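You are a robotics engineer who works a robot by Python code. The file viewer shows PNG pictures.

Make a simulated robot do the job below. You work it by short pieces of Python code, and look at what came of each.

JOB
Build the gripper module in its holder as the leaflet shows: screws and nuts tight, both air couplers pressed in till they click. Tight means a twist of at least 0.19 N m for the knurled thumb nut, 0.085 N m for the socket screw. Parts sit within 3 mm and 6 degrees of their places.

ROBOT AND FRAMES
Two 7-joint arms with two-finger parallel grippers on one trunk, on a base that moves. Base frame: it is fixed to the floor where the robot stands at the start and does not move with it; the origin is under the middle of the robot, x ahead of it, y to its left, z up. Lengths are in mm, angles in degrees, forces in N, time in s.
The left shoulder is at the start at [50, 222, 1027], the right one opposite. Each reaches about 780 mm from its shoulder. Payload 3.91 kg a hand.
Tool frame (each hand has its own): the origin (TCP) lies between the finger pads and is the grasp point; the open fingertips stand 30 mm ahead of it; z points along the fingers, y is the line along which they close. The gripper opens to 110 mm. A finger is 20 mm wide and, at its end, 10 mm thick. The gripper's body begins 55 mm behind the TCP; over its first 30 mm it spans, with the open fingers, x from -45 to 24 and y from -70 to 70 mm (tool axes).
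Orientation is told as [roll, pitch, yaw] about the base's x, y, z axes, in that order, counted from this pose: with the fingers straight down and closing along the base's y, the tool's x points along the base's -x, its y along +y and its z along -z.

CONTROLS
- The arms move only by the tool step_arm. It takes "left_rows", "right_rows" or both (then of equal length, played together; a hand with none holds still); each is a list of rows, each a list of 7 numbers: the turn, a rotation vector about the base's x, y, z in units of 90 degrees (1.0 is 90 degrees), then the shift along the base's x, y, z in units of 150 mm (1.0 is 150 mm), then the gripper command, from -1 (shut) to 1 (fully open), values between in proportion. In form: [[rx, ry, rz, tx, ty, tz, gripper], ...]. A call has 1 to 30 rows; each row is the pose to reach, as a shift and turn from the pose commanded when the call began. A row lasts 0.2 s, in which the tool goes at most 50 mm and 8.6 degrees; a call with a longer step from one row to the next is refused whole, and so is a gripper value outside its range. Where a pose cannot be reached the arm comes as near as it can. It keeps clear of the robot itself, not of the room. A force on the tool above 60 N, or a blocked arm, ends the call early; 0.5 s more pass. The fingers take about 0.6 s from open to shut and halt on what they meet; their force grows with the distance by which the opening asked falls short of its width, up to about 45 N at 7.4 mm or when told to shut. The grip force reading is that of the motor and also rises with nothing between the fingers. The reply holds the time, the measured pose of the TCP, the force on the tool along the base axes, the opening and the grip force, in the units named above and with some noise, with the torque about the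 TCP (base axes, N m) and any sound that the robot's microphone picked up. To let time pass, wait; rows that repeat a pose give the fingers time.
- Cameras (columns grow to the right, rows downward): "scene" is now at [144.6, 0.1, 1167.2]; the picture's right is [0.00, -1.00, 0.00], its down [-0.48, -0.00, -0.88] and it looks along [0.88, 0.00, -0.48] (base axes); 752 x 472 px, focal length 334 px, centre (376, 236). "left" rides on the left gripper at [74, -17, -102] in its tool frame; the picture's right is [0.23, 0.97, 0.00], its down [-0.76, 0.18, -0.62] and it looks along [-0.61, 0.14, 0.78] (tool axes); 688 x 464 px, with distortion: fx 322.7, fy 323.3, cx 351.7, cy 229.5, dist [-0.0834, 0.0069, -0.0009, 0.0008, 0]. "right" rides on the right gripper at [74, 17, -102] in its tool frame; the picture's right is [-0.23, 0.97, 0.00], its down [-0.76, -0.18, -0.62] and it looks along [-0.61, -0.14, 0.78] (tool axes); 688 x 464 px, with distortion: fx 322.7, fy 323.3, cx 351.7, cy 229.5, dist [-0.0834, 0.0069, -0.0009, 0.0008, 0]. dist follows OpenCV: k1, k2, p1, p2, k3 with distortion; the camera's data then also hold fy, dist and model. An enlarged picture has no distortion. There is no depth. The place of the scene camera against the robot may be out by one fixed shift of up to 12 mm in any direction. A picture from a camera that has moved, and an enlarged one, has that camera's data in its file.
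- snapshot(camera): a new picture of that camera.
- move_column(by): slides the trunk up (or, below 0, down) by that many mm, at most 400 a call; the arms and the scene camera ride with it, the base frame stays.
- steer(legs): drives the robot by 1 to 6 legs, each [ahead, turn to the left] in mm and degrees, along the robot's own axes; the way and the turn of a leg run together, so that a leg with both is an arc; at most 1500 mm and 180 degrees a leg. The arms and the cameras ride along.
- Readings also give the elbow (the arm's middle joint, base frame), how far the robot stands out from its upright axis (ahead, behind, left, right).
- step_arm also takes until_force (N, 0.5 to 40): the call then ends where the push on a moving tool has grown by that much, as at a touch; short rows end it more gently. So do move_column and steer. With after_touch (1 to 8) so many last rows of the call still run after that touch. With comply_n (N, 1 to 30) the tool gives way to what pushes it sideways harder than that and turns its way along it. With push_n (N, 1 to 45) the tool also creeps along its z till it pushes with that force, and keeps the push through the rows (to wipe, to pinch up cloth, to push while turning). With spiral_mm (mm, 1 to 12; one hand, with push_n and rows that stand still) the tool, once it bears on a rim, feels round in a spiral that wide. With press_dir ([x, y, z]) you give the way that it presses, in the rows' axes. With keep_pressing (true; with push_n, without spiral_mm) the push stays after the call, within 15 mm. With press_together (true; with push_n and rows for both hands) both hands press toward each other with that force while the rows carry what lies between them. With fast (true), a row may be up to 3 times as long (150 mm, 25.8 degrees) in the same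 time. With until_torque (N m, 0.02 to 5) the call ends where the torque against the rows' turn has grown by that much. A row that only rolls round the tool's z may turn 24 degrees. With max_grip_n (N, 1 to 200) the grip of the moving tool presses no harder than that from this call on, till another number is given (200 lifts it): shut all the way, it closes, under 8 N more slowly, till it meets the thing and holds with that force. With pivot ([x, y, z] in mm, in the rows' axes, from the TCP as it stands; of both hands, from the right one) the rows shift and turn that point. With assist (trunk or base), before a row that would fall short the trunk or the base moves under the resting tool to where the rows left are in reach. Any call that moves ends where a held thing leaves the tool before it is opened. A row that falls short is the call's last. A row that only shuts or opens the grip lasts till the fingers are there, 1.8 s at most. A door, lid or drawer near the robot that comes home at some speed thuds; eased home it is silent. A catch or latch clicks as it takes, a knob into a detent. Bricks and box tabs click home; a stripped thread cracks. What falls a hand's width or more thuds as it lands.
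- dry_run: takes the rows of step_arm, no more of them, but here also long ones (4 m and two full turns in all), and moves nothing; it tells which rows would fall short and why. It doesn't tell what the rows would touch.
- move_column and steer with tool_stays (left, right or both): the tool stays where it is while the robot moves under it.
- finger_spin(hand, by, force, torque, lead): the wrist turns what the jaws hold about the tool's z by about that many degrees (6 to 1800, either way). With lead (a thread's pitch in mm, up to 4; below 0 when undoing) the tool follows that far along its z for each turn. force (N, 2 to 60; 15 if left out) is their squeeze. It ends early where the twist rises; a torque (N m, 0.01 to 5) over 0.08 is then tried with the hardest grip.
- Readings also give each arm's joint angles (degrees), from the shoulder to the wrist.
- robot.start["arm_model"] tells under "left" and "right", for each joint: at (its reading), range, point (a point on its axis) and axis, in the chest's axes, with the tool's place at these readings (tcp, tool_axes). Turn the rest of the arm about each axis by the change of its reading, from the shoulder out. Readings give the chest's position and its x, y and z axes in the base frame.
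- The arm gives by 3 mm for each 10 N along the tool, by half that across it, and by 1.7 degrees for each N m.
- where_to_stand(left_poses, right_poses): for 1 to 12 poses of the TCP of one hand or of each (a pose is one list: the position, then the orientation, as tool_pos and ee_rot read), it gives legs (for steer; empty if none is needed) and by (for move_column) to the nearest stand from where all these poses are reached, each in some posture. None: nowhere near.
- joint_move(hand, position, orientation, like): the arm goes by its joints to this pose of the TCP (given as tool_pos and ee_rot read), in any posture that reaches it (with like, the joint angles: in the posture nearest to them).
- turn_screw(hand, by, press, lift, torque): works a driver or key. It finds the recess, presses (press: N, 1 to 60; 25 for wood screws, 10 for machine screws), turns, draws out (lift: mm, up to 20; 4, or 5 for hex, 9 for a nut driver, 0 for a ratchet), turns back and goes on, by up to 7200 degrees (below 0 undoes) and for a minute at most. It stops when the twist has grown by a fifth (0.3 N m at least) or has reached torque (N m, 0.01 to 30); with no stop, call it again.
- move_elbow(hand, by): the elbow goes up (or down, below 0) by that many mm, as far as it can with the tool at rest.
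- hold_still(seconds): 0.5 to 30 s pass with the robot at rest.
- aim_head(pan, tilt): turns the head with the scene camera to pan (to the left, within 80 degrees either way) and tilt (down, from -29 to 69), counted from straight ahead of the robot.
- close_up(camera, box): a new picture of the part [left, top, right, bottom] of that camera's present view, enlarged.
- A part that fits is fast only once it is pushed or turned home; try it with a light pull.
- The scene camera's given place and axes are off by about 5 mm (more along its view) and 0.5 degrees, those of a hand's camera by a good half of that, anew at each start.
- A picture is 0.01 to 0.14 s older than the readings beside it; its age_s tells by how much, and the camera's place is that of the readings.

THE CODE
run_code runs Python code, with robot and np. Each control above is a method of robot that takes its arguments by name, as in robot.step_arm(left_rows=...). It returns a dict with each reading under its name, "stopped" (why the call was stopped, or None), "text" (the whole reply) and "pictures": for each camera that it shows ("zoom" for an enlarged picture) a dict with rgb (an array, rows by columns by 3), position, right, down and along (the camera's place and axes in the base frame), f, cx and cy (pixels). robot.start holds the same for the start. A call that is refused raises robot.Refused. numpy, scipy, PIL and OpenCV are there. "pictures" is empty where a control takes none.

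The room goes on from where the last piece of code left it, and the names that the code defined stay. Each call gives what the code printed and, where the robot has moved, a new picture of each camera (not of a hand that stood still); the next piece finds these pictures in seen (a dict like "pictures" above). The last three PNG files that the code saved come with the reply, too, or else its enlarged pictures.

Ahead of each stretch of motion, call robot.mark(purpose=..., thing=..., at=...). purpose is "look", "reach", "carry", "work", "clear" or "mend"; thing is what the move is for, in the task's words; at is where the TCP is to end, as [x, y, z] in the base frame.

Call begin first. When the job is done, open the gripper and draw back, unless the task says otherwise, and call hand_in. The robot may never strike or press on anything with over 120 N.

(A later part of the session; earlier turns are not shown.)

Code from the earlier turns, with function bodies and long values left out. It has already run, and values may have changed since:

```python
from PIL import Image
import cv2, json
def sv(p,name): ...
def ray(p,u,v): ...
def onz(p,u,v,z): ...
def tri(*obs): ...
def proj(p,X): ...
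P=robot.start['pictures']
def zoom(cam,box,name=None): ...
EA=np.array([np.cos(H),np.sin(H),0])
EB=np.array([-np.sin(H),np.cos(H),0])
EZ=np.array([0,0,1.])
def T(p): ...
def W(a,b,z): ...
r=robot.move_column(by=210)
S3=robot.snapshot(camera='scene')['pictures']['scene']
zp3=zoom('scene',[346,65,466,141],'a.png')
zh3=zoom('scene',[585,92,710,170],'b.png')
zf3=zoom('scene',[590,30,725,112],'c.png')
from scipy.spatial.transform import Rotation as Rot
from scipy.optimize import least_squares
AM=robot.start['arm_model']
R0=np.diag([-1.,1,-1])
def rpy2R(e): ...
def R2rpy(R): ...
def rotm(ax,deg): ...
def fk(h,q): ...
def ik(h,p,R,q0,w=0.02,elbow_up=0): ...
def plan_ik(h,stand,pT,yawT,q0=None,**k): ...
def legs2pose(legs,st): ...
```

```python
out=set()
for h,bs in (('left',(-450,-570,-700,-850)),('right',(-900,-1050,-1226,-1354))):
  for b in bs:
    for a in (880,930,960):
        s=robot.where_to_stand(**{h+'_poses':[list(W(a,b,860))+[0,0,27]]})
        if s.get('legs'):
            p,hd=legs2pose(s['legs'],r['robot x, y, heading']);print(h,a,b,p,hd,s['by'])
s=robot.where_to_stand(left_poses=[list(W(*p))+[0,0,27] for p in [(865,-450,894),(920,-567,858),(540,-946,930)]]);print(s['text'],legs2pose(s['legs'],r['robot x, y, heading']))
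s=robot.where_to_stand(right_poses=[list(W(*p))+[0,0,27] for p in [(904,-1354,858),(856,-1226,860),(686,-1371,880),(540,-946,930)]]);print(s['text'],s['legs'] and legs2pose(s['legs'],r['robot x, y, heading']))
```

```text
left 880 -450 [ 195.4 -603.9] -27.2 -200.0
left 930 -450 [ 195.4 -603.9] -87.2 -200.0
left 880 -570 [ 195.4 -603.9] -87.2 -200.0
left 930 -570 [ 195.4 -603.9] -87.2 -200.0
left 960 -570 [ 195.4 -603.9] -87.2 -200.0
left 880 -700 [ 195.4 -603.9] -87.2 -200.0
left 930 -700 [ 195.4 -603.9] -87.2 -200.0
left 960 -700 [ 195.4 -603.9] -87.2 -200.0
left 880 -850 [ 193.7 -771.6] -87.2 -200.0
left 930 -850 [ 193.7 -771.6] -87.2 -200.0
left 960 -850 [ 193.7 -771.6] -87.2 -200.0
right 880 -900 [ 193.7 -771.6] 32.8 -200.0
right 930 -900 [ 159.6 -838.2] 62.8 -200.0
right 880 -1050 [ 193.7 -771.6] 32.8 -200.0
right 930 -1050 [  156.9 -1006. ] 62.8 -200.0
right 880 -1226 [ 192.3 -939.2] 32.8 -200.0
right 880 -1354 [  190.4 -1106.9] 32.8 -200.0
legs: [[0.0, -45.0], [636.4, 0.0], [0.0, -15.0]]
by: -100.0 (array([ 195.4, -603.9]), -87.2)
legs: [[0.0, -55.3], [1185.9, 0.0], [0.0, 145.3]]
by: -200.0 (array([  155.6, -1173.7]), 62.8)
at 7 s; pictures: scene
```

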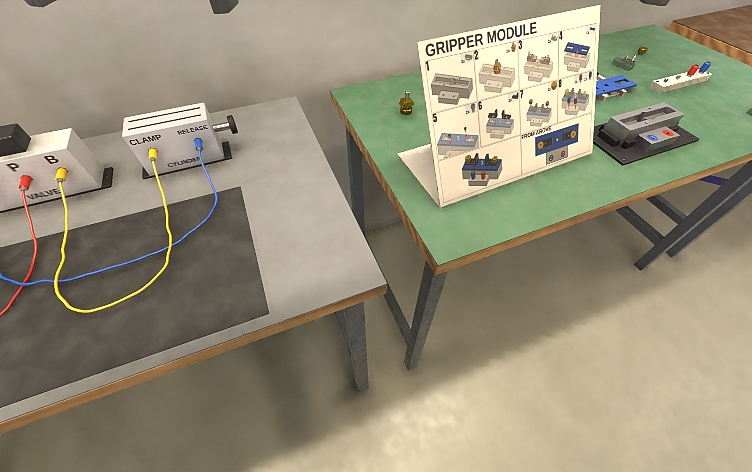

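```python
robot.mark(purpose='reach',thing='piston',at=list(W(860,-447,890)))
r=robot.steer(legs=[[0,-46.6],[615,0]])
print(r['text'])
def stand(r): x,y,h=r['robot x, y, heading']; return T([x,y,0])[:2],round(h-27.4,1)
print(stand(r))
r=robot.aim_head(pan=38,tilt=46)
```

```text
t: 12.5
left_tool_pos: [807.7, -572.5, 1279.3]
left_ee_rot: [0.0, 0.1, -46.1]
left_force: [0.5, 0.1, -0.9]
left_ft_torque: [-0.04, 0.03, 0.02]
left_gripper_width: 109.6
left_grasp_force: 0.1
left_joint angles: [132.0, 45.6, -96.5, 105.0, 124.9, -104.8, 62.5]
left_elbow: [878.1, -305.7, 1384.2]
right_tool_pos: [527.6, -767.0, 1306.7]
right_ee_rot: [0.0, -0.1, -45.9]
right_force: [0.6, -0.2, 0.7]
right_ft_torque: [-0.03, 0.01, 0.01]
right_gripper_width: 109.9
right_grasp_force: 0.1
right_joint angles: [124.5, 41.8, -76.5, 109.5, -50.6, 112.8, -100.9]
right_elbow: [300.5, -895.5, 1374.2]
trunk travel left (down, up): [-479.0, 3.0]
robot x, y, heading: [423.9, -441.7, -46.0]
stands out: [405.0, 293.0, 485.0, 471.0]
chest position: [425.5, -441.5, 1237.8]
chest axes: [[0.6947, -0.7193, -0.0004], [0.7193, 0.6947, 0.0], [0.0003, -0.0003, 1.0]]
head pan, tilt: [5.0, 52.0]
(array([ 173.1, -587.2]), -73.4)
at 14 s; pictures: scene, right, left
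```

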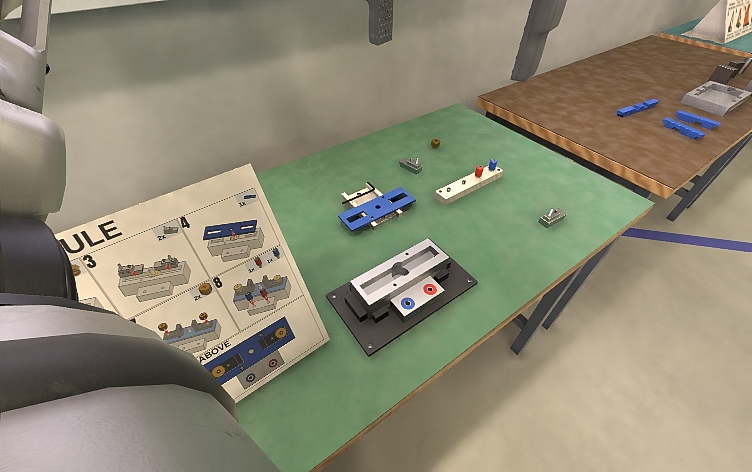

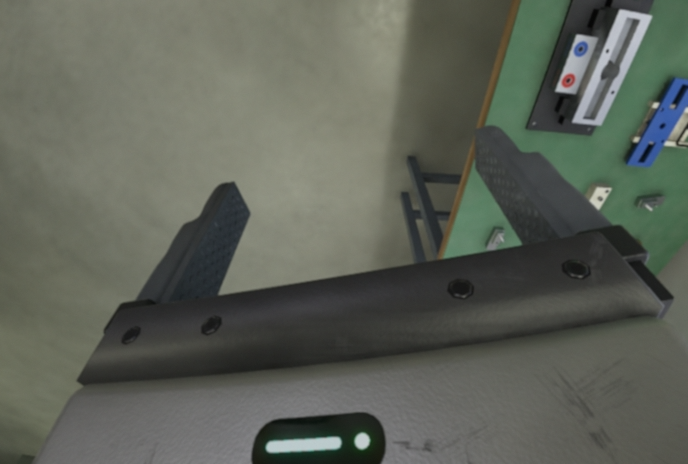

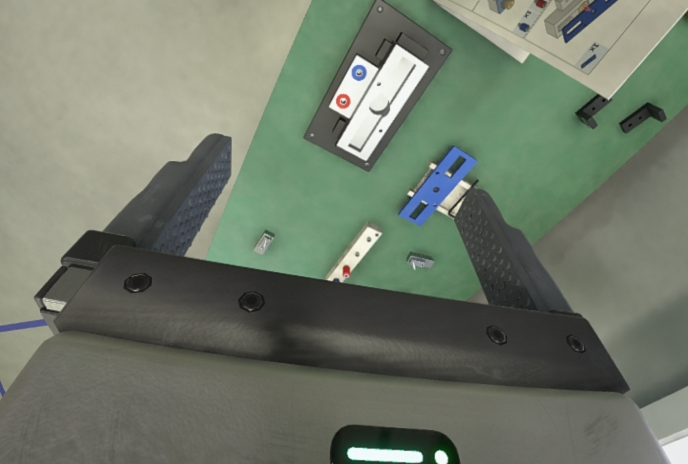

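```python
S4=seen['scene'];L4=seen['left'];Rr4=seen['right']
zh4=zoom('scene',[325,232,480,330],'a.png');zc4=zoom('scene',[320,165,440,241],'b.png');zf4=zoom('left',[560,70,680,151],'c.png')
print('fingers',T(onz(L4,588,112,819)),T(onz(L4,636,118,819)))
print('leaf top R',T(tri((S4,250,164),(L4,611,100),(S3,600,5))[0]),tri((S4,250,164),(L4,611,100),(S3,600,5))[1])
print('leaf back R',T(onz(L4,524,63,819)))
```

```text
fingers [ 875.  -756.1  819. ] [ 966.8 -710.9  819. ]
leaf top R [ 662.3 -763.  1095. ] [2.5, 2.8, 0.4]
leaf back R [ 710.6 -762.4  819. ]
at 14 s; pictures: a.png, b.png, c.png
```

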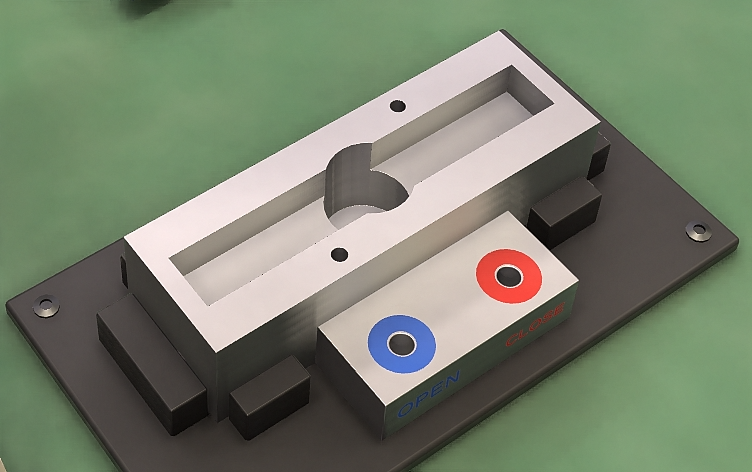

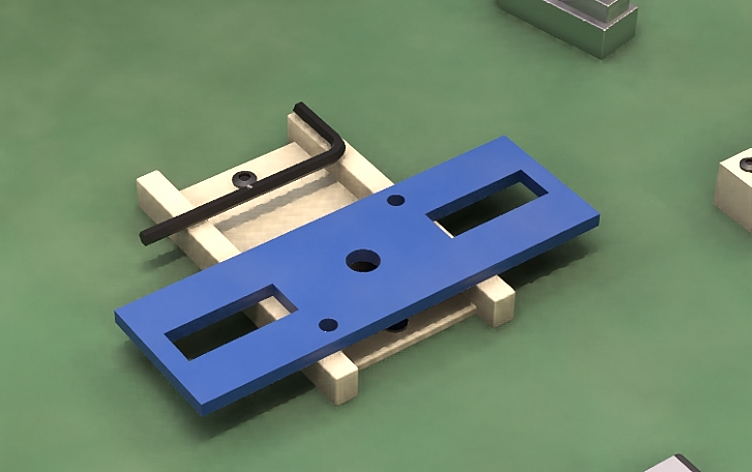

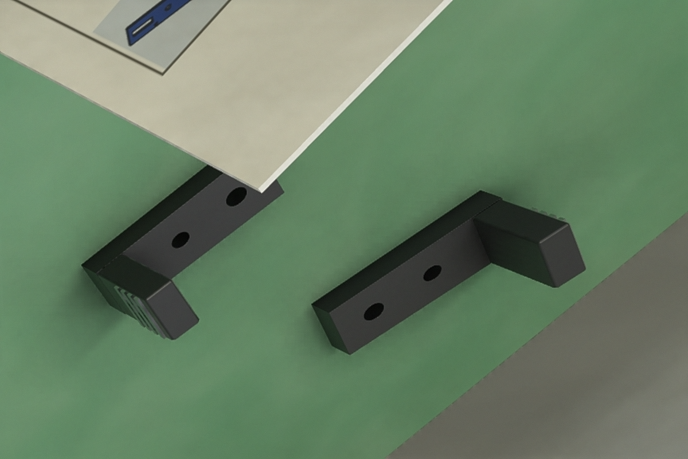

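```python
zl4=zoom('left',[285,35,485,170],'a.png');zlc4=zoom('left',[375,140,510,231],'b.png');zr4=zoom('right',[500,0,688,135],'c.png')
```

```text
at 14 s; pictures: a.png, b.png, c.png
```

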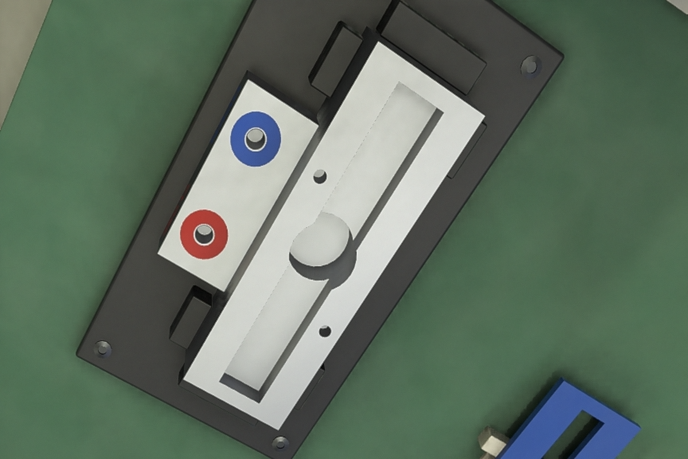

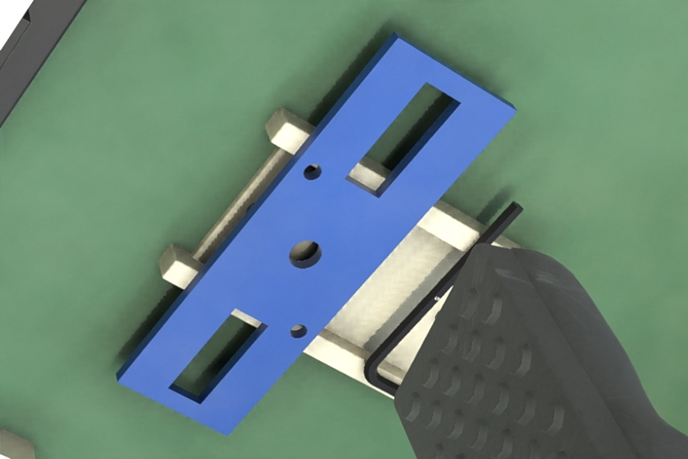

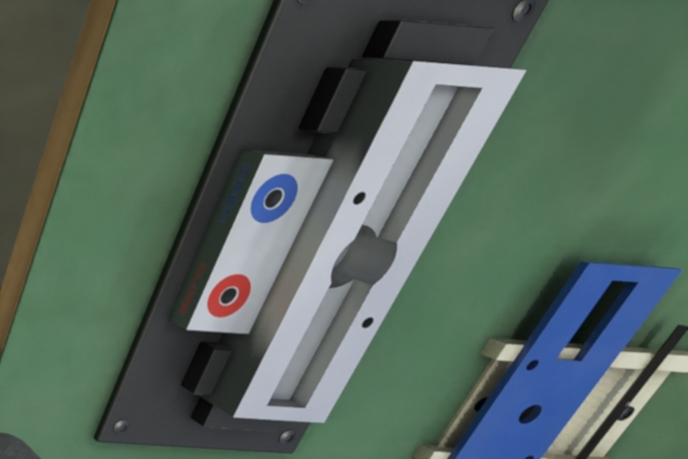

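```python
print([ (z['position'],z['along']) for z in (L4,zl4,zlc4,zf4)])
OBS=[]  # (cam, shot, pic, name,u,v,sig_px)
def add(cam,shot,pic,sig=1.0,**pts):
    for n,(u,v) in pts.items(): OBS.append((cam,shot,{k:v_ for k,v_ in pic.items() if k!='rgb'},n,u,v,sig))
CAL={c:np.zeros(6) for c in ('scene','left','right')};SHOT={};PT={}
def camR(p):
    M=np.array([p['right'],p['down'],p['along']],float).T
    U,_,Vt=np.linalg.svd(M);return U@Vt
def fix(cam,p,shot=None):
    q=dict(p);R=camR(p);d=CAL[cam]+SHOT.get((cam,shot),np.zeros(6))
    q['position']=np.array(p['position'])+R@d[:3]
    R=R@Rot.from_rotvec(np.radians(d[3:])).as_matrix()
    q['right'],q['down'],q['along']=R.T;return q
PRI=[]  # extra residual functions of the point dict (table coords)
MT=np.array([EA,EB,EZ])
def ba(verbose=True):
    names=sorted({o[3] for o in OBS});shots=sorted({(o[0],o[1]) for o in OBS});cams=list(CAL)
    for n in names:
        if n not in PT:
            ob=[(o[2],o[4],o[5]) for o in OBS if o[3]==n]
            PT[n]=MT@(tri(*ob)[0] if len(ob)>1 else onz(*ob[0],850))
    Rs=np.array([camR(o[2]) for o in OBS]);Os=np.array([o[2]['position'] for o in OBS],float)
    D=np.array([Rs[i].T@ray(o[2],o[4],o[5])[1] for i,o in enumerate(OBS)]);XY=D[:,:2]/D[:,2:]
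    Wt=np.array([o[2]['f']/o[6] for o in OBS])
    ni=np.array([names.index(o[3]) for o in OBS]);si=np.array([shots.index((o[0],o[1])) for o in OBS]);ci=np.array([cams.index(o[0]) for o in OBS])
    sc=np.array([[8,8,9,.5,.5,.5],[2.5,2.5,3,.3,.3,.3],[2.5,2.5,3,.3,.3,.3]]);ss=np.array([.25,.25,.25,.03,.03,.03])
    def un(x): return x[:18].reshape(3,6),x[18:18+6*len(shots)].reshape(-1,6),x[18+6*len(shots):].reshape(-1,3)
    def f(x):
        C,S,X=un(x);d=C[ci]+S[si]
        c=np.einsum('nji,nj->ni',Rs,X[ni]@MT-Os)-d[:,:3]
        c=Rot.from_rotvec(-np.radians(d[:,3:])).apply(c)
        e=(c[:,:2]/c[:,2:]-XY)*Wt[:,None]
        Pd=dict(zip(names,X));Pd['_cal']=dict(zip(cams,C))
        return np.r_[e.ravel(),(C/sc).ravel(),(S/ss).ravel(),np.concatenate([np.ravel(g(Pd)) for g in PRI]) if PRI else []]
    x0=np.r_[np.array([CAL[c] for c in cams]).ravel(),np.array([SHOT.get(s,np.zeros(6)) for s in shots]).ravel(),np.array([PT[n] for n in names]).ravel()]
    s=least_squares(f,x0,loss='soft_l1',f_scale=2,x_scale='jac',max_nfev=40)
    C,S,X=un(s.x)
    for c,v in zip(cams,C): CAL[c]=v
    for k,v in zip(shots,S): SHOT[k]=v
    for k,v in zip(names,X): PT[k]=v
    e=s.fun[:2*len(OBS)].reshape(-1,2)
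    print('rms',np.sqrt((e**2).mean()).round(2),[(o[1],o[0],o[3],ee.round(1)) for o,ee in zip(OBS,e) if np.linalg.norm(ee)>3.5])
    if verbose:
        for c in cams: print(c,CAL[c].round(2))
def show(*names):
    for n in names: print(n,PT[n].round(1))
add('scene',4,zh4,FL=(217,352),BL=(124,238),BR=(499,30),FR=(601,123),h1=(339.5,254.5),h2=(398,106),pb=(402,344),pr=(508.5,276),sFL=(208,306),sBL=(168,257),sBR=(511,65),sFR=(554,104))
add('left',4,zl4,FL=(378,41),BL=(485,117),BR=(278,429),FR=(184,380),h1=(320,176.5),h2=(325,331.5),pb=(255.5,139),pr=(204,234.5),sFL=(399,82),sBL=(443,112),sBR=(260,403),sFR=(219,381))
add('right',4,zr4,FL=(413,61),BL=(526,70),BR=(323,422),FR=(233,417),h1=(359,198.5),h2=(367.5,322.5),pb=(274,198.5),pr=(229.5,296),sFL=(435,85),sBL=(481,88),sBR=(305,407),sFR=(267,405),c0=(530,414),c1=(532.5,365),cFL=(588,263),cBL=(680,269))
add('scene',3,zh3,FL=(273,233),BL=(155,153),BR=(475,63),FR=(599,136),h1=(367,188),h2=(390,101),pb=(408,277.5),pr=(500,249))
add('scene',4,zc4,c0=(363,260),c1=(328,325),c2=(396,200),cFL=(202,405),cBL=(115,310),cBR=(503,136),cFR=(600,214))
add('left',4,zlc4,c0=(305,254),c1=(312.5,172),c2=(298,331),cFL=(398,36),cBL=(517,109),cBR=(227,436),cFR=(118,380))
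add('scene',3,zf3,c0=(92,315),c1=(78.5,346),c2=(105,285),cBR=(177,259),cFR=(264,311))
ba();show(*sorted(PT))
print(SHOT)
```

```text
[(array([ 743.9, -531.2, 1382. ]), array([ 0.524, -0.338, -0.782])), (array([ 743.9, -531.2, 1382. ]), array([ 0.524, -0.338, -0.782])), (array([ 743.9, -531.2, 1382. ]), array([ 0.524, -0.338, -0.782])), (array([ 743.9, -531.2, 1382. ]), array([ 0.524, -0.338, -0.782]))]
rms 0.43 []
scene [-0.89  5.45  8.13 -0.06  0.1  -0.27]
left [ 0.04 -0.63 -0.76  0.26  0.24  0.02]
right [0.39 1.46 0.07 0.04 0.1  0.11]
BL [ 563.5 -841.4  875.9]
BR [  563.1 -1016.6   876.4]
FL [ 505.6 -841.3  876.1]
FR [  505.7 -1017.    875.8]
c0 [  723.5 -1013.7   842.8]
c1 [ 702.7 -983.8  842.7]
c2 [  744.4 -1043.9   842.6]
cBL [ 751.4 -926.   843.1]
cBR [  752.1 -1101.3   842.7]
cFL [ 694.1 -926.   842.8]
cFR [  694.8 -1101.4   842.1]
h1 [ 513.6 -899.1  876.2]
h2 [ 555.3 -958.9  876.5]
pb [ 482.4 -903.9  854.7]
pr [ 482.5 -953.7  854.8]
sBL [ 546.7 -849.4  876. ]
sBR [  546.8 -1008.5   875.9]
sFL [ 522.6 -849.5  875.8]
sFR [  522.1 -1008.3   876.4]
{('left', 4): array([ 0.   , -0.006, -0.005,  0.002,  0.002,  0.   ]), ('right', 4): array([0.004, 0.014, 0.   , 0.   , 0.001, 0.001]), ('scene', 3): array([-0.005,  0.005,  0.019, -0.003, -0.006,  0.002]), ('scene', 4): array([ 0.004,  0.   , -0.014,  0.003,  0.006, -0.003])}
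at 14 s; pictures: none, as the robot has not moved
```

```python
def tcp(r,h): return np.array(r[h+'_tool_pos'],float),rpy2R(r[h+'_ee_rot'])
def draw(p,pts,name,col=(255,0,0),lines=(),scale=1):
    im=np.ascontiguousarray(np.asarray(p['rgb']).astype(np.uint8)).copy()
    if scale!=1: im=cv2.resize(im,None,fx=scale,fy=scale,interpolation=cv2.INTER_CUBIC)
    def px(X): return tuple(int(round(c*16)) for c in np.clip((proj(p,X)+.5)*scale-.5,-5000,5000))
    for X in pts: cv2.circle(im,px(X),32,col,1,cv2.LINE_AA,4)
    for l in lines:
        for A,B in zip(l[:-1],l[1:]): cv2.line(im,px(A),px(B),col,1,cv2.LINE_AA,4)
    if name: Image.fromarray(im).save(name)
    return im
FZ={}
for h,nm in (('left','a.png'),('right','b.png')):
    p,R=tcp(r,h);w=r[h+'_gripper_width'];ims=[]
    for s in (-1,1):
        u,v=proj(seen[h],p+R@[0,s*w/2,15]);z=zoom(h,[u-75,v-50,u+75,v+51]);FZ[h,s]=z
        ims.append(draw(z,[p+R@[x,s*w/2,zz] for x in (-10,10) for zz in (30,20,10,0)],None))
    Image.fromarray(np.hstack(ims)).save(nm)
```

```text
at 14 s; pictures: a.png, b.png
```

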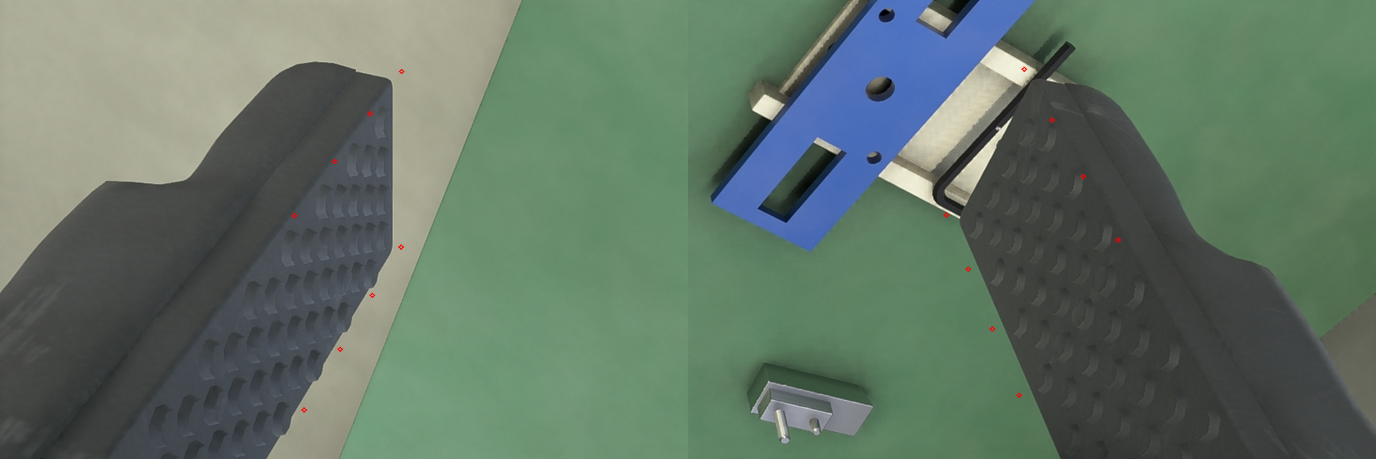

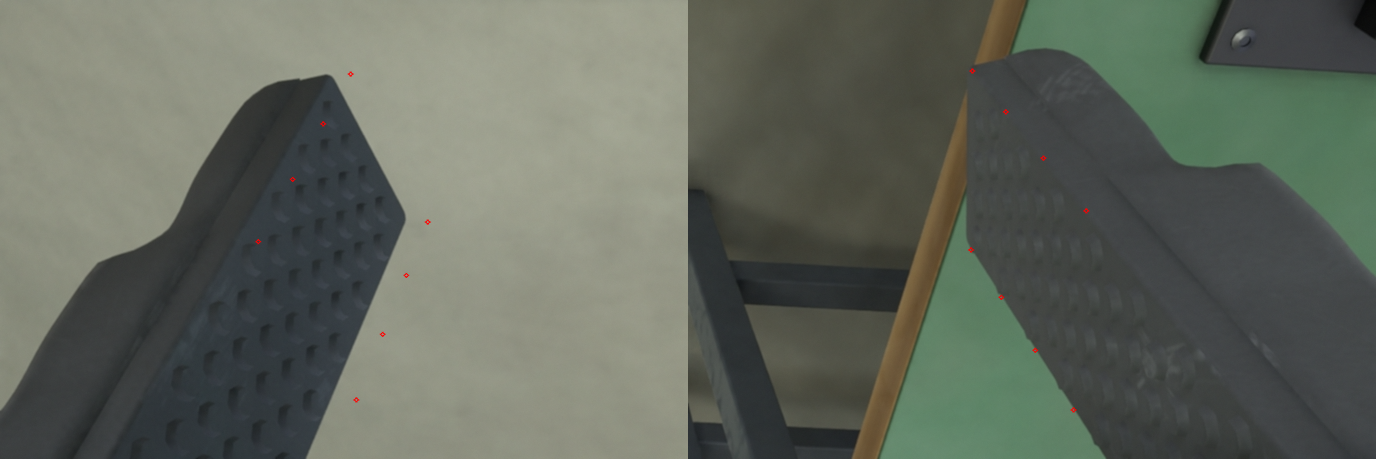

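```python
for h in ('left','right'):
    for rr,pp in ((robot.start,P[h]),(r,{'left':L4,'right':Rr4}[h])):
        p,R=tcp(rr,h);Rc=np.array(rr['chest axes']).T
        pf,Rf,_=fk(h,rr[h+'_joint angles']);pf=Rc@pf+rr['chest position'];Rf=Rc@Rf
        print(h,R.T@(pp['position']-p),Rf.T@(pp['position']-pf),Rot.from_matrix(R.T@camR(pp)).as_euler('ZYZ',degrees=True),Rot.from_matrix(Rf.T@camR(pp)).as_euler('ZYZ',degrees=True))
```

```text
left [  74.311  -17.052 -103.641] [  73.695  -16.368 -103.305] [166.761  38.64  -89.799] [166.898  38.515 -89.906]
left [  74.035  -17.331 -102.371] [  73.29   -17.594 -102.2  ] [166.783  38.653 -90.062] [166.932  38.514 -89.951]
right [  74.8   16.1 -103.4] [  74.387   16.038 -102.311] [-166.732   38.536  -90.109] [-166.794   38.491  -89.996]
right [  71.977   14.92  -102.826] [  72.159   15.273 -101.89 ] [-166.727   38.49   -89.995] [-166.88    38.635  -89.839]
at 14 s; pictures: none, as the robot has not moved
```

```python
for i in range(3):
    s=robot.snapshot(camera='left');print(list(s.keys()),s['pictures']['left']['position'],s['pictures']['left']['along']*100)
for i in range(2):
    r=robot.hold_still(seconds=0.5);print(r['left_tool_pos'],r['left_ee_rot'],r['left_joint angles'],r['right_tool_pos'],r['right_ee_rot'],r['chest position'],r['robot x, y, heading'])
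    for h in ('left','right'):
        pp=robot.snapshot(camera=h)['pictures'][h];p,R=tcp(r,h);print(pp['position'],R.T@(pp['position']-p))
```

```text
['stopped', 'text', 'taken', 'pictures'] [ 743.9 -531.2 1382. ] [ 52.36 -33.81 -78.2 ]
['stopped', 'text', 'taken', 'pictures'] [ 743.9 -531.2 1382. ] [ 52.36 -33.81 -78.2 ]
['stopped', 'text', 'taken', 'pictures'] [ 743.9 -531.2 1382. ] [ 52.36 -33.81 -78.2 ]
[807.6, -572.4, 1279.5] [0.0, 0.1, -46.1] [132.0, 45.6, -96.5, 105.0, 124.9, -104.8, 62.5] [527.5, -766.9, 1306.9] [0.0, -0.1, -45.9] [425.4, -441.4, 1237.8] [424.1, -441.9, -46.0]
[ 743.9 -531.2 1382. ] [  74.035  -17.331 -102.371]
[ 488.  -704.7 1409.6] [  71.977   14.92  -102.826]
[807.6, -572.4, 1279.5] [0.0, 0.1, -46.1] [132.0, 45.6, -96.5, 105.0, 124.9, -104.8, 62.5] [527.5, -766.9, 1306.9] [0.0, -0.1, -45.9] [425.4, -441.4, 1237.8] [424.1, -441.9, -46.0]
[ 743.9 -531.2 1382. ] [  74.035  -17.331 -102.371]
[ 488.  -704.7 1409.6] [  71.977   14.92  -102.826]
at 15 s; pictures: scene
```

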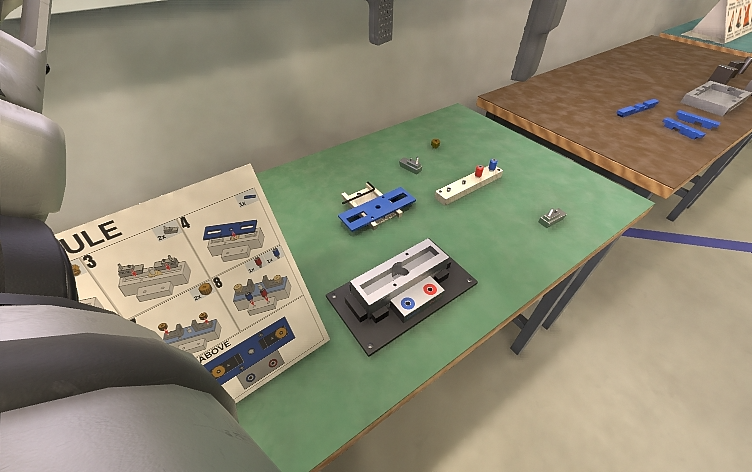

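```python
import inspect
from scipy.spatial.transform import Slerp
MP={'left':np.array([74,-17,-102.4]),'right':np.array([74,17,-102.4])}
MR={'left':Rot.from_euler('ZYZ',[166.8,38.55,-90],degrees=True).as_matrix(),'right':Rot.from_euler('ZYZ',[-166.8,38.55,-90],degrees=True).as_matrix()}
ST={'r':r,'n':10}
def est(h,rr=None,pic=None):
    rr=rr or ST['r'];pic=pic or robot.snapshot(camera=h)['pictures'][h]
    p,R=tcp(rr,h);Rc=np.array(rr['chest axes']).T
    pf,Rf,_=fk(h,rr[h+'_joint angles']);pf=Rc@pf+rr['chest position'];Rf=Rc@Rf
    Rk=camR(pic)@MR[h].T
    Rm=Rot.from_matrix([R,Rf,Rk]).mean(weights=[1,.3,1]).as_matrix()
    pk=np.array(pic['position'])-Rm@MP[h]
    return MT@(0.6*p+0.2*pf+0.2*pk),MT@Rm     # table coords
def repose(h,pic,pose):
    p,R=pose;q=dict(pic);q['position']=MT.T@(p+R@MP[h]);q['right'],q['down'],q['along']=(MT.T@R@MR[h]).T;return q
def Ry(yaw,roll=0,pitch=0): return rpy2R([roll,pitch,yaw])
# redo BA with better noise model
def ba(verbose=True):
    names=sorted({o[3] for o in OBS});shots=sorted({(o[0],o[1]) for o in OBS});cams=list(CAL)
    for n in names:
        if n not in PT:
            ob=[(o[2],o[4],o[5]) for o in OBS if o[3]==n]
            PT[n]=MT@(tri(*ob)[0] if len(ob)>1 else onz(*ob[0],850))
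    Rs=np.array([camR(o[2]) for o in OBS]);Os=np.array([o[2]['position'] for o in OBS],float)
    D=np.array([Rs[i].T@ray(o[2],o[4],o[5])[1] for i,o in enumerate(OBS)]);XY=D[:,:2]/D[:,2:]
    Wt=np.array([o[2]['f']/o[6] for o in OBS])
    ni=np.array([names.index(o[3]) for o in OBS]);si=np.array([shots.index((o[0],o[1])) for o in OBS]);ci=np.array([cams.index(o[0]) for o in OBS])
    sc=np.array([[8,8,9,.5,.5,.5],[2.5,2.5,3,.3,.3,.3],[2.5,2.5,3,.3,.3,.3]])
    ss=np.array([np.array([.5,.5,.5,.06,.06,.06])*(0.01 if s[1]==0 else 2 if s[0]=='scene' else 1) for s in shots])
    def un(x): return x[:18].reshape(3,6),x[18:18+6*len(shots)].reshape(-1,6),x[18+6*len(shots):].reshape(-1,3)
    def f(x):
        C,S,X=un(x);d=C[ci]+S[si]
        c=np.einsum('nji,nj->ni',Rs,X[ni]@MT-Os)-d[:,:3]
        c=Rot.from_rotvec(-np.radians(d[:,3:])).apply(c)
        e=(c[:,:2]/c[:,2:]-XY)*Wt[:,None]
        Pd=dict(zip(names,X))
        return np.r_[e.ravel(),(C/sc).ravel(),(S/ss).ravel(),np.concatenate([np.ravel(g(Pd)) for g in PRI]) if PRI else []]
    x0=np.r_[np.array([CAL[c] for c in cams]).ravel(),np.array([SHOT.get(s,np.zeros(6)) for s in shots]).ravel(),np.array([PT[n] for n in names]).ravel()]
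    s=least_squares(f,x0,x_scale='jac',max_nfev=30)
    C,S,X=un(s.x)
    for c,v in zip(cams,C): CAL[c]=v
    for k,v in zip(shots,S): SHOT[k]=v
    for k,v in zip(names,X): PT[k]=v
    e=s.fun[:2*len(OBS)].reshape(-1,2)
    print('rms',np.sqrt((e**2).mean()).round(2),[(o[1],o[0],o[3],ee.round(1)) for o,ee in zip(OBS,e) if np.linalg.norm(ee)>3])
    if verbose:
        for c in cams: print(c,CAL[c].round(2))
TOOL=(np.zeros(3),np.eye(3))
pose4={h:est(h) for h in ('left','right')}
OBS=[(o[0],o[1],repose(o[0],o[2],pose4[o[0]]) if o[0]!='scene' else o[2])+o[3:] for o in OBS]
add('left',0,repose('left',FZ['left',-1],TOOL),1.5,tl0=(392,78),tl1=(392,249));add('left',0,repose('left',FZ['left',1],TOOL),1.5,tl2=(345,79),tl3=(272,219))
add('right',0,repose('right',FZ['right',-1],TOOL),1.5,tr0=(330,72),tr1=(407,218));add('right',0,repose('right',FZ['right',1],TOOL),1.5,tr2=(279,66),tr3=(279,243))
TIPS={}
for k,w in (('l',109.6),('r',109.9)):
    for i,(x,s) in enumerate([(1,-1),(-1,-1),(1,1),(-1,1)]): TIPS['t%s%d'%(k,i)]=(x,s,w);PT['t%s%d'%(k,i)]=np.array([10.*x,s*w/2,30])
def ptips(Pd):
    E=np.array([Pd[n]*[x,s,1]-[10,55,30] for n,(x,s,w) in TIPS.items()]);m=E.mean(0)
    return np.r_[(E-m).ravel()/0.05,(m-[0,.5,0])/[.4,.6,.4]]
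PRI[:]=[ptips,lambda Pd:np.array([Pd[n][2]-Pd['FL'][2] for n in ('BL','BR','FR','h1','h2','sFL','sBL','sBR','sFR')]+[Pd['pb'][2]-Pd['pr'][2]])/0.05]
ba();show(*sorted(PT))
# ---- motion helpers (table coords)
CMD={h:pose4[h] for h in pose4};GR={'left':1.0,'right':1.0}
def g_of(w): return float(np.clip(w/55-1,-1,1))
def rows_of(h,poses):
    p0,R0_=CMD[h]
    return [list(map(float,np.r_[MT.T@Rot.from_matrix(R@R0_.T).as_rotvec(degrees=True)/90,MT.T@(np.array(p)-p0)/150,g])) for p,R,g in poses]
def path(h,way,R=None,w=None,step=42,rstep=8.0,rspan=(0,1),gspan=(0,1),rad=50,nmin=1,start=None):
    p0,Ra=start or CMD[h];R=Ra if R is None else R
    pts=[np.array(p0,float)]+[np.array(q,float) for q in way];C=[pts[0]]
    for i in range(1,len(pts)-1):
        A,B,D=pts[i-1],pts[i],pts[i+1];l1,l2=np.linalg.norm(B-A),np.linalg.norm(D-B)
        rd=rad[i-1] if np.ndim(rad) else rad
        s=B+(A-B)/l1*min(rd,l1*.5);e=B+(D-B)/l2*min(rd,l2*.5)
        C+=[(1-t)**2*s+2*t*(1-t)*B+t*t*e for t in np.linspace(0,1,15)]
    C=np.array(C+[pts[-1]]);d=np.r_[0,np.cumsum(np.linalg.norm(np.diff(C,axis=0),axis=1))];L=max(d[-1],1e-6)
    rv=Rot.from_matrix(R@Ra.T).as_rotvec(degrees=True) if np.ndim(R)==2 else np.array(R,float)
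    ang=np.linalg.norm(rv);u=np.linspace(0,1,1001)
    fr=np.clip((u-rspan[0])/(rspan[1]-rspan[0]),0,1)
    v=np.clip(np.sqrt(np.minimum(u[1:],1-u[:-1])*L/60+.04),0,1)
    tt=np.r_[0,np.cumsum(np.maximum(L/1000/(step*v),ang*np.diff(fr)/rstep))];n=max(nmin,int(np.ceil(tt[-1])))
    g0=GR[h];g1=g0 if w is None else g_of(w);out=[]
    for k in range(1,n+1):
        uu=np.interp(k/n*tt[-1],tt,u)
        out.append((np.array([np.interp(uu*d[-1],d,C[:,j]) for j in range(3)]),Rot.from_rotvec(rv*np.interp(uu,u,fr),degrees=True).as_matrix()@Ra,g0+(g1-g0)*np.clip((uu-gspan[0])/(gspan[1]-gspan[0]),0,1)))
    return out
def rep(h,rr=None):
    rr=rr or ST['r'];p,R=tcp(rr,h)
    extra={k:v for k,v in rr.items() if not k.startswith(('left_','right_')) and k not in ('text','pictures','t','trunk travel left (down, up)','robot x, y, heading','stands out','chest position','chest axes','head pan, tilt','taken') and v is not None}
    print(h,'t',rr['t'],'pos',T(p),'cmd',CMD[h][0].round(1),'rpy',R2rpy(MT@R).round(1),'F',(MT@rr[h+'_force']).round(1),'M',(MT@rr[h+'_ft_torque']).round(2),'w',rr[h+'_gripper_width'],'gf',rr[h+'_grasp_force'],'q',np.round(rr[h+'_joint angles']),'elb',T(rr[h+'_elbow']).round(0),extra)
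def upd(rr):
    ST['r']={**{k:v for k,v in ST['r'].items() if k.startswith(('left_','right_','chest','robot','trunk'))},**rr};ST['n']+=1;return rr
def sync(h): CMD[h]=est(h)
def play(h,poses,quiet=False,**kw):
    for i in range(0,len(poses),30):
        ch=poses[i:i+30]
        rr=upd(robot.step_arm(**{h+'_rows':rows_of(h,ch)},**kw))
        GR[h]=ch[-1][2]
        if rr['stopped'] or any(k in kw for k in ('push_n','comply_n')): sync(h)
        else: CMD[h]=(np.array(ch[-1][0],float),ch[-1][1])
        if rr['stopped']: break
    if not quiet or rr['stopped']: rep(h)
    return rr
def go(h,way,R=None,w=None,kw={},**k): return play(h,path(h,way,R,w,**k),**kw)
def dry(h,poses):
    if len(poses)>30: poses=[poses[int(i)] for i in np.linspace(0,len(poses)-1,30)]
    print(robot.dry_run(**{h+'_rows':rows_of(h,poses)})['text'])
def grip(h,w,**kw): return play(h,[(CMD[h][0],CMD[h][1],g_of(w))],**kw)
def PW(p,X): return proj(p,MT.T@np.array(X,float))
def OZ(p,u,v,z): return MT@onz(p,u,v,z)
def look(cam,X=None,half=60,name=None,pose=None):
    """zoom round table point X; returns (raw pic for BA, calibrated pic)"""
    s=robot.snapshot(camera=cam)['pictures'][cam]
    if cam!='scene': pose=pose or est(cam,pic=s);s=repose(cam,s,pose)
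    if X is not None:
        u,v=PW(fix(cam,s),X);Hh,Ww=s['rgb'].shape[:2];hv=half*Hh/Ww
        u=np.clip(u,half,Ww-half);v=np.clip(v,hv,Hh-hv)
        s=zoom(cam,[u-half,v-hv,u+half,v+hv])
        if cam!='scene': s=repose(cam,s,pose)
    c=fix(cam,s);c['raw']={k:v for k,v in s.items() if k!='rgb'};c['cam']=cam;c['shot']=ST['n'];c['pose']=pose
    if name: sv(c,name)
    return c
def addp(c,sig=1.0,**pts): add(c['cam'],c['shot'],c['raw'],sig,**pts)
def mark(purpose,thing,at): robot.mark(purpose=purpose,thing=thing,at=[float(x) for x in W(*at)])
pp=path('left',[(850,-470,1180),(858,-447,945)],Ry(0),w=40,rspan=(0,.7),gspan=(0,.5),rad=90)
print(len(pp));dry('left',pp);print(np.array([p[0] for p in pp]).round(0))
```

```text
rms 0.47 []
scene [-0.99  5.45  8.77 -0.14  0.15 -0.28]
left [-1.16  0.31  0.44  0.32  0.2   0.05]
right [-0.22  2.44  1.37  0.01 -0.03  0.08]
BL [ 563.1 -841.9  874.5]
BR [  562.9 -1017.6   874.5]
FL [ 505.3 -841.9  874.5]
FR [  505.2 -1017.5   874.5]
c0 [  723.4 -1014.7   840.8]
c1 [ 702.6 -984.8  840.7]
c2 [  744.3 -1044.9   840.6]
cBL [ 751.7 -927.   840.6]
cBR [  751.9 -1102.4   840.6]
cFL [ 694.2 -926.9  840.6]
cFR [  694.5 -1102.4   840.1]
h1 [ 513.4 -899.8  874.5]
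h2 [ 555.2 -959.9  874.5]
pb [ 482.1 -904.5  853.2]
pr [ 482.1 -954.4  853.2]
sBL [ 546.4 -850.1  874.5]
sBR [  546.3 -1009.2   874.5]
sFL [ 522.1 -850.1  874.5]
sFR [  521.9 -1009.2   874.5]
tl0 [  9.7 -55.8  30. ]
tl1 [ -9.7 -55.8  30. ]
tl2 [ 9.7 55.8 30. ]
tl3 [-9.7 55.8 30. ]
tr0 [  9.7 -55.8  30. ]
tr1 [ -9.7 -55.8  30. ]
tr2 [ 9.7 55.8 30. ]
tr3 [-9.7 55.8 30. ]
21
left hand would fall short: row 6, 7, 8, 9, 10, 11, 12, 13, 14, 15, 16, 17, 18, 19, 20, 21 (row 6: joint 1, 6 at its end (1 is at the shoulder); short by 25.0 mm and 3.0 degrees; another posture of the arm reaches the last pose; with assist the robot looks for a place from which the rows are in reach)
[[ 465. -868. 1277.]
 [ 485. -847. 1272.]
 [ 513. -818. 1265.]
 [ 541. -789. 1258.]
 [ 569. -760. 1251.]
 [ 598. -731. 1243.]
 [ 626. -702. 1236.]
 [ 654. -673. 1229.]
 [ 682. -643. 1222.]
 [ 710. -614. 1215.]
 [ 739. -585. 1208.]
 [ 767. -556. 1201.]
 [ 795. -527. 1193.]
 [ 821. -499. 1178.]
 [ 841. -477. 1150.]
 [ 851. -465. 1113.]
 [ 854. -459. 1072.]
 [ 855. -455. 1031.]
 [ 856. -451.  991.]
 [ 857. -449.  961.]
 [ 858. -447.  945.]]
at 15 s; pictures: scene
```

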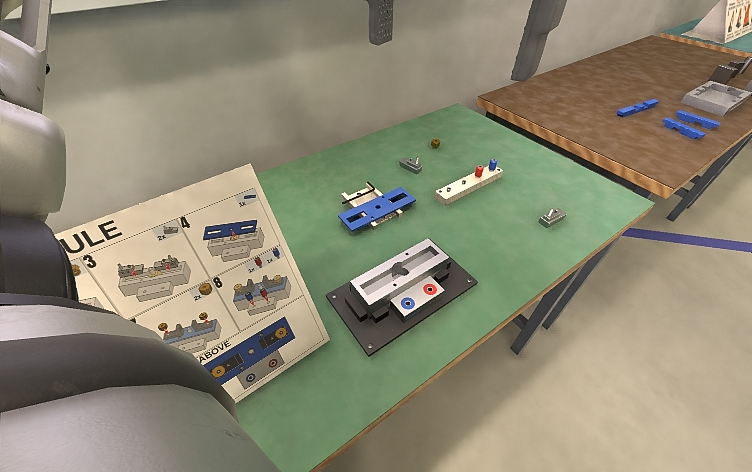

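```python
def chest(rr=None):
    rr=rr or ST['r'];return MT@np.array(rr['chest position']),MT@np.array(rr['chest axes']).T
def sim(h,poses,every=3,ch=None,q=None,**k):
    c,Rc=ch or chest();q=np.array(ST['r'][h+'_joint angles']) if q is None else np.array(q,float)
    for i,(p,R,g) in enumerate(poses):
        q,e=ik(h,Rc.T@(p-c),Rc.T@R,q,w=0.3,**k)
        if i%every==0 or i==len(poses)-1: print(i,p.round(0),q.round(0),round(e,1),'elb',(Rc@fk(h,q)[2][3]+c).round(0))
    return q
pp=path('left',[(640,-900,1180),(810,-740,1130),(858,-500,1060),(858,-447,945)],Ry(0),w=40,rspan=(0.1,.8),gspan=(0,.5),rad=110)
print(len(pp));dry('left',pp);sim('left',pp)
```

```text
21
every row is in reach
0 [ 468. -881. 1272.] [ 131.   48.  -97.  105.  123. -105.   60.] 0.1 elb [ 646. -671. 1378.]
3 [ 568. -891. 1219.] [ 126.   59. -103.  102.  112. -104.   50.] 0.1 elb [ 677. -635. 1333.]
6 [ 677. -859. 1171.] [ 124.   73. -108.   98.  101. -103.   47.] 0.1 elb [ 695. -579. 1291.]
9 [ 766. -776. 1141.] [ 125.   89. -108.   94.   92. -107.   45.] 0.1 elb [ 693. -510. 1247.]
12 [ 822. -670. 1110.] [ 125.  105. -104.   92.   82. -111.   42.] 0.2 elb [ 669. -446. 1201.]
15 [ 847. -553. 1072.] [ 123.  120.  -97.   89.   73. -111.   39.] 0.1 elb [ 628. -392. 1165.]
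18 [ 858. -467.  988.] [ 122.  130. -103.   81.   68.  -99.   25.] 0.2 elb [ 591. -363. 1140.]
20 [ 858. -447.  945.] [ 124.  132. -108.   77.   66.  -93.   21.] 0.1 elb [ 582. -361. 1128.]
at 15 s; pictures: scene
```

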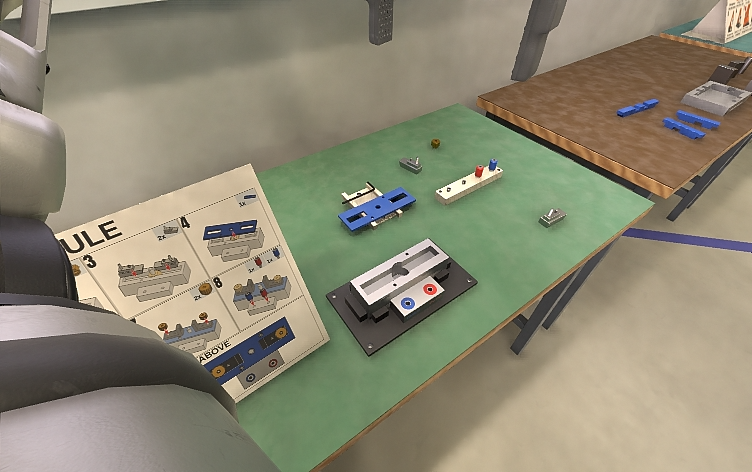

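```python
def quad(A,B,C,D,n=22):
    u=np.linspace(0,1,n)[:,None,None];v=np.linspace(0,1,n)[None,:,None];A,B,C,D=map(np.array,(A,B,C,D))
    return ((A*(1-v)+B*v)*(1-u)+(D*(1-v)+C*v)*u).reshape(-1,3)
s3=fix('scene',S3);s0=fix('scene',P['scene']);s4=fix('scene',S4)
print(OZ(s3,442,206,819),OZ(s3,398,151,819),OZ(s4,329,339,819),OZ(s3,417,40,1094),OZ(s4,250,164,1094))
LEAF=np.r_[quad((510,-345,819),(510,-775,819),(662,-775,1096),(662,-345,1096),40),quad((510,-345,822),(510,-775,822),(712,-775,822),(712,-345,822),10)]
def segd(Pn,A,B):
    d=B-A;t=np.clip((Pn-A)@d/(d@d+1e-9),0,1);return np.linalg.norm(Pn-A-t[:,None]*d,axis=1).min()
def clear(h,q,ch=None):
    c,Rc=ch or chest();p,R,pts=fk(h,q);p=Rc@p+c;R=Rc@R;pts=[Rc@x+c for x in pts]
    return p,pts[3],np.array([segd(LEAF,pts[1],pts[3])-55,segd(LEAF,pts[3],pts[5])-50,segd(LEAF,pts[5],p-R[:,2]*100)-50,segd(LEAF,p+R@[-10,-75,-90],p+R@[-10,75,-90])-45,segd(LEAF,p+R@MP[h],p+R@MP[h])-45,segd(LEAF,p-R[:,2]*50,p+R[:,2]*20)-40]).round(0)
def solve(h,p,R,like,ch=None,w=0.3):
    c,Rc=ch or chest();return ik(h,Rc.T@(np.array(p,float)-c),Rc.T@R,np.array(like,float),w=w)
def jsim(h,q1,q0=None,n=9,ch=None):
    q0=np.array(ST['r'][h+'_joint angles']) if q0 is None else q0
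    for t in np.linspace(0,1,n):
        p,e,c=clear(h,q0+(q1-q0)*t,ch);print(round(t,2),p.round(0),e.round(0),c)
qg,e=solve('left',(858,-447,890),Ry(0),[50,105,-120,65,145,-45,0]);print(qg.round(),e,clear('left',qg))
for z in (1130,1000):
    q1,e=solve('left',(858,-447,z),Ry(0),qg);print(q1.round(),e);jsim('left',q1)
```

```text
[ 501.833 -359.178  819.   ] [ 700.299 -349.317  819.   ] [ 519.666 -769.494  819.   ] [ 633.267 -335.554 1094.   ] [ 649.298 -758.511 1094.   ]
[  46.  109. -112.   71.  140.  -41.    8.] 1.1192366237546445 (array([ 858.533, -446.518,  889.595]), array([ 659.195, -429.883, 1287.521]), array([134.,  81., 148., 177., 113., 114.]))
[ 30. 136. -81.  78. 141. -68.   9.] 1.0795688691285117
0.0 [ 454. -879. 1280.] [ 640. -675. 1385.] [202. 240. 317. 273. 334. 245.]
0.12 [ 497. -889. 1229.] [ 675. -655. 1324.] [158. 178. 242. 188. 264. 194.]
0.25 [ 548. -883. 1172.] [ 695. -614. 1274.] [117. 131. 157. 100. 183. 134.]
0.38 [ 604. -854. 1112.] [ 700. -560. 1242.] [ 91. 101.  70.  28.  98.  56.]
0.5 [ 663. -800. 1058.] [ 692. -502. 1236.] [85. 91. 27. 28. 36. -8.]
0.62 [ 721. -722. 1022.] [ 674. -450. 1255.] [103.  95.  68.  62.  30.  45.]
0.75 [ 775. -625. 1017.] [ 648. -414. 1296.] [143. 118. 107. 110.  54.  96.]
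0.88 [ 821. -527. 1052.] [ 618. -402. 1352.] [192. 162. 139. 148.  88. 125.]
1.0 [ 858. -447. 1129.] [ 586. -416. 1413.] [227. 225. 187. 195. 137. 157.]
[ 37. 124. -94.  79. 135. -52.  12.] 0.8945192852343238
0.0 [ 454. -879. 1280.] [ 640. -675. 1385.] [202. 240. 317. 273. 334. 245.]
0.12 [ 490. -896. 1226.] [ 672. -660. 1329.] [163. 183. 247. 192. 267. 202.]
0.25 [ 534. -899. 1165.] [ 691. -628. 1281.] [124. 137. 167. 108. 189. 151.]
0.38 [ 585. -883. 1099.] [ 700. -584. 1247.] [ 95. 106.  83.  31. 102.  83.]
0.5 [ 642. -840. 1033.] [ 697. -534. 1232.] [81. 77. 16. 21. 13. 21.]
0.62 [ 701. -769.  978.] [ 687. -484. 1237.] [ 86.  71.  52.  45. -12.  49.]
0.75 [ 759. -673.  946.] [ 670. -443. 1262.] [110.  79. 101.  97.  31.  74.]
0.88 [ 812. -560.  951.] [ 648. -417. 1303.] [149. 101. 129. 137.  59. 107.]
1.0 [ 858. -447.  999.] [ 624. -411. 1354.] [191. 139. 146. 161.  78. 162.]
at 15 s; pictures: none, as the robot has not moved
```

```python
LEAF=np.r_[quad((502,-340,819),(520,-772,819),(655,-765,1096),(636,-334,1096),40),quad((502,-340,822),(520,-772,822),(715,-765,822),(700,-340,822),10)]
pp=path('left',[(640,-890,1195),(820,-700,1150)],Ry(-15),w=40,rspan=(0.1,1),gspan=(0,.8),rad=110)
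dry('left',pp)
mark('reach','piston',(858,-447,890))
play('left',pp);print(clear('left',ST['r']['left_joint angles']))
L5=look('left')
```

```text
every row is in reach
left t 18.0 pos [ 820.1 -701.4 1149. ] cmd [ 820. -700. 1150.] rpy [  0.   -0.1 -14.9] F [-1.  -0.6  0.2] M [ 0.   -0.04  0.02] w 40.0 gf 0.0 q [ 130.   98. -105.   88.   83. -115.   48.] elb [ 684. -472. 1221.] {"left joints allow a turn about the tool's z of": [220.0, -120.0]}
(array([ 820.25 , -699.747, 1149.747]), array([ 683.26 , -475.248, 1220.328]), array([ 72.,  81., 177., 167., 136., 131.]))
at 18 s; pictures: scene, left
```

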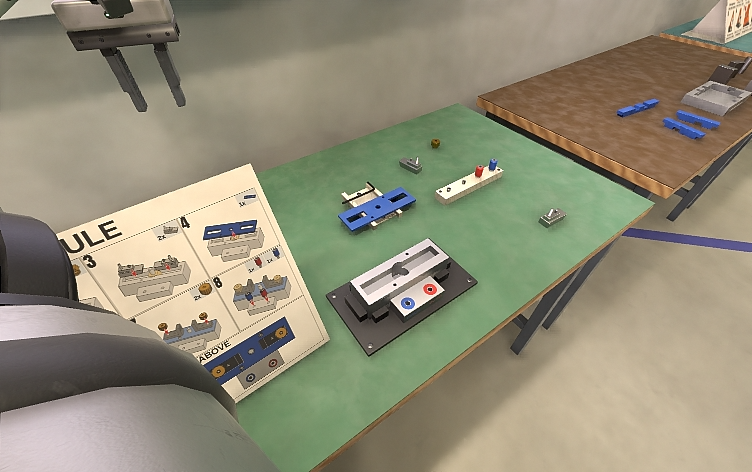

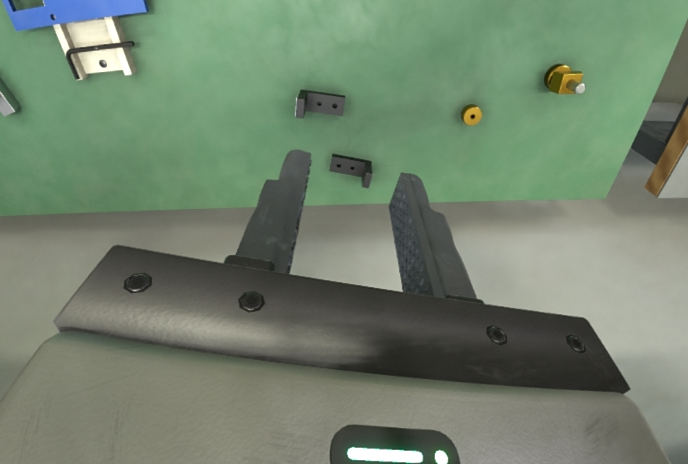

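```python
zp5=look('left',(860,-447,850),57,'a.png');zf5=look('left',(920,-735,830),85,'b.png');zk5=look('left',(800,-1015,838),60,'c.png');zn5=look('left',(915,-565,835),57)
for z in (1000,960):
    q1,e=solve('left',(858,-447,z),Ry(0),qg);print(q1.round(),e);jsim('left',q1)
```

```text
[ 37. 124. -94.  79. 135. -52.  12.] 0.8932779173504969
0.0 [ 820. -700. 1150.] [ 683. -475. 1220.] [ 72.  81. 177. 167. 136. 131.]
0.12 [ 815. -691. 1096.] [ 677. -458. 1216.] [ 67.  75. 151. 137. 104. 122.]
0.25 [ 809. -671. 1051.] [ 668. -440. 1218.] [ 69.  75. 136. 123.  82. 124.]
0.38 [ 805. -644. 1015.] [ 660. -423. 1227.] [ 77.  83. 133. 121.  71. 131.]
0.5 [ 805. -610.  990.] [ 651. -408. 1244.] [ 92.  93. 136. 129.  69. 133.]
0.62 [ 810. -571.  975.] [ 642. -398. 1266.] [114. 103. 142. 140.  73. 124.]
0.75 [ 820. -530.  971.] [ 635. -394. 1293.] [138. 115. 149. 152.  79. 130.]
0.88 [ 837. -487.  979.] [ 628. -398. 1324.] [162. 132. 156. 165.  87. 149.]
1.0 [ 858. -447.  999.] [ 624. -411. 1354.] [182. 152. 167. 179.  98. 181.]
[  40.  119. -100.   77.  135.  -48.   12.] 0.7685834618518786
0.0 [ 820. -700. 1150.] [ 683. -475. 1220.] [ 72.  81. 177. 167. 136. 131.]
0.12 [ 816. -695. 1096.] [ 678. -461. 1217.] [ 68.  76. 151. 137. 103. 123.]
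0.25 [ 810. -680. 1048.] [ 671. -446. 1219.] [ 69.  76. 136. 121.  80. 125.]
0.38 [ 806. -656. 1009.] [ 664. -431. 1226.] [ 76.  82. 132. 120.  69. 133.]
0.5 [ 806. -624.  978.] [ 657. -418. 1240.] [ 89.  89. 137. 129.  69. 124.]
0.62 [ 811. -586.  957.] [ 650. -409. 1258.] [106.  95. 145. 143.  75. 111.]
0.75 [ 821. -543.  946.] [ 645. -405. 1281.] [126. 103. 154. 157.  83. 113.]
0.88 [ 837. -496.  946.] [ 640. -406. 1306.] [147. 115. 161. 171.  92. 127.]
1.0 [ 858. -447.  960.] [ 637. -415. 1332.] [166. 130. 167. 184. 101. 155.]
at 18 s; pictures: a.png, b.png, c.png
```

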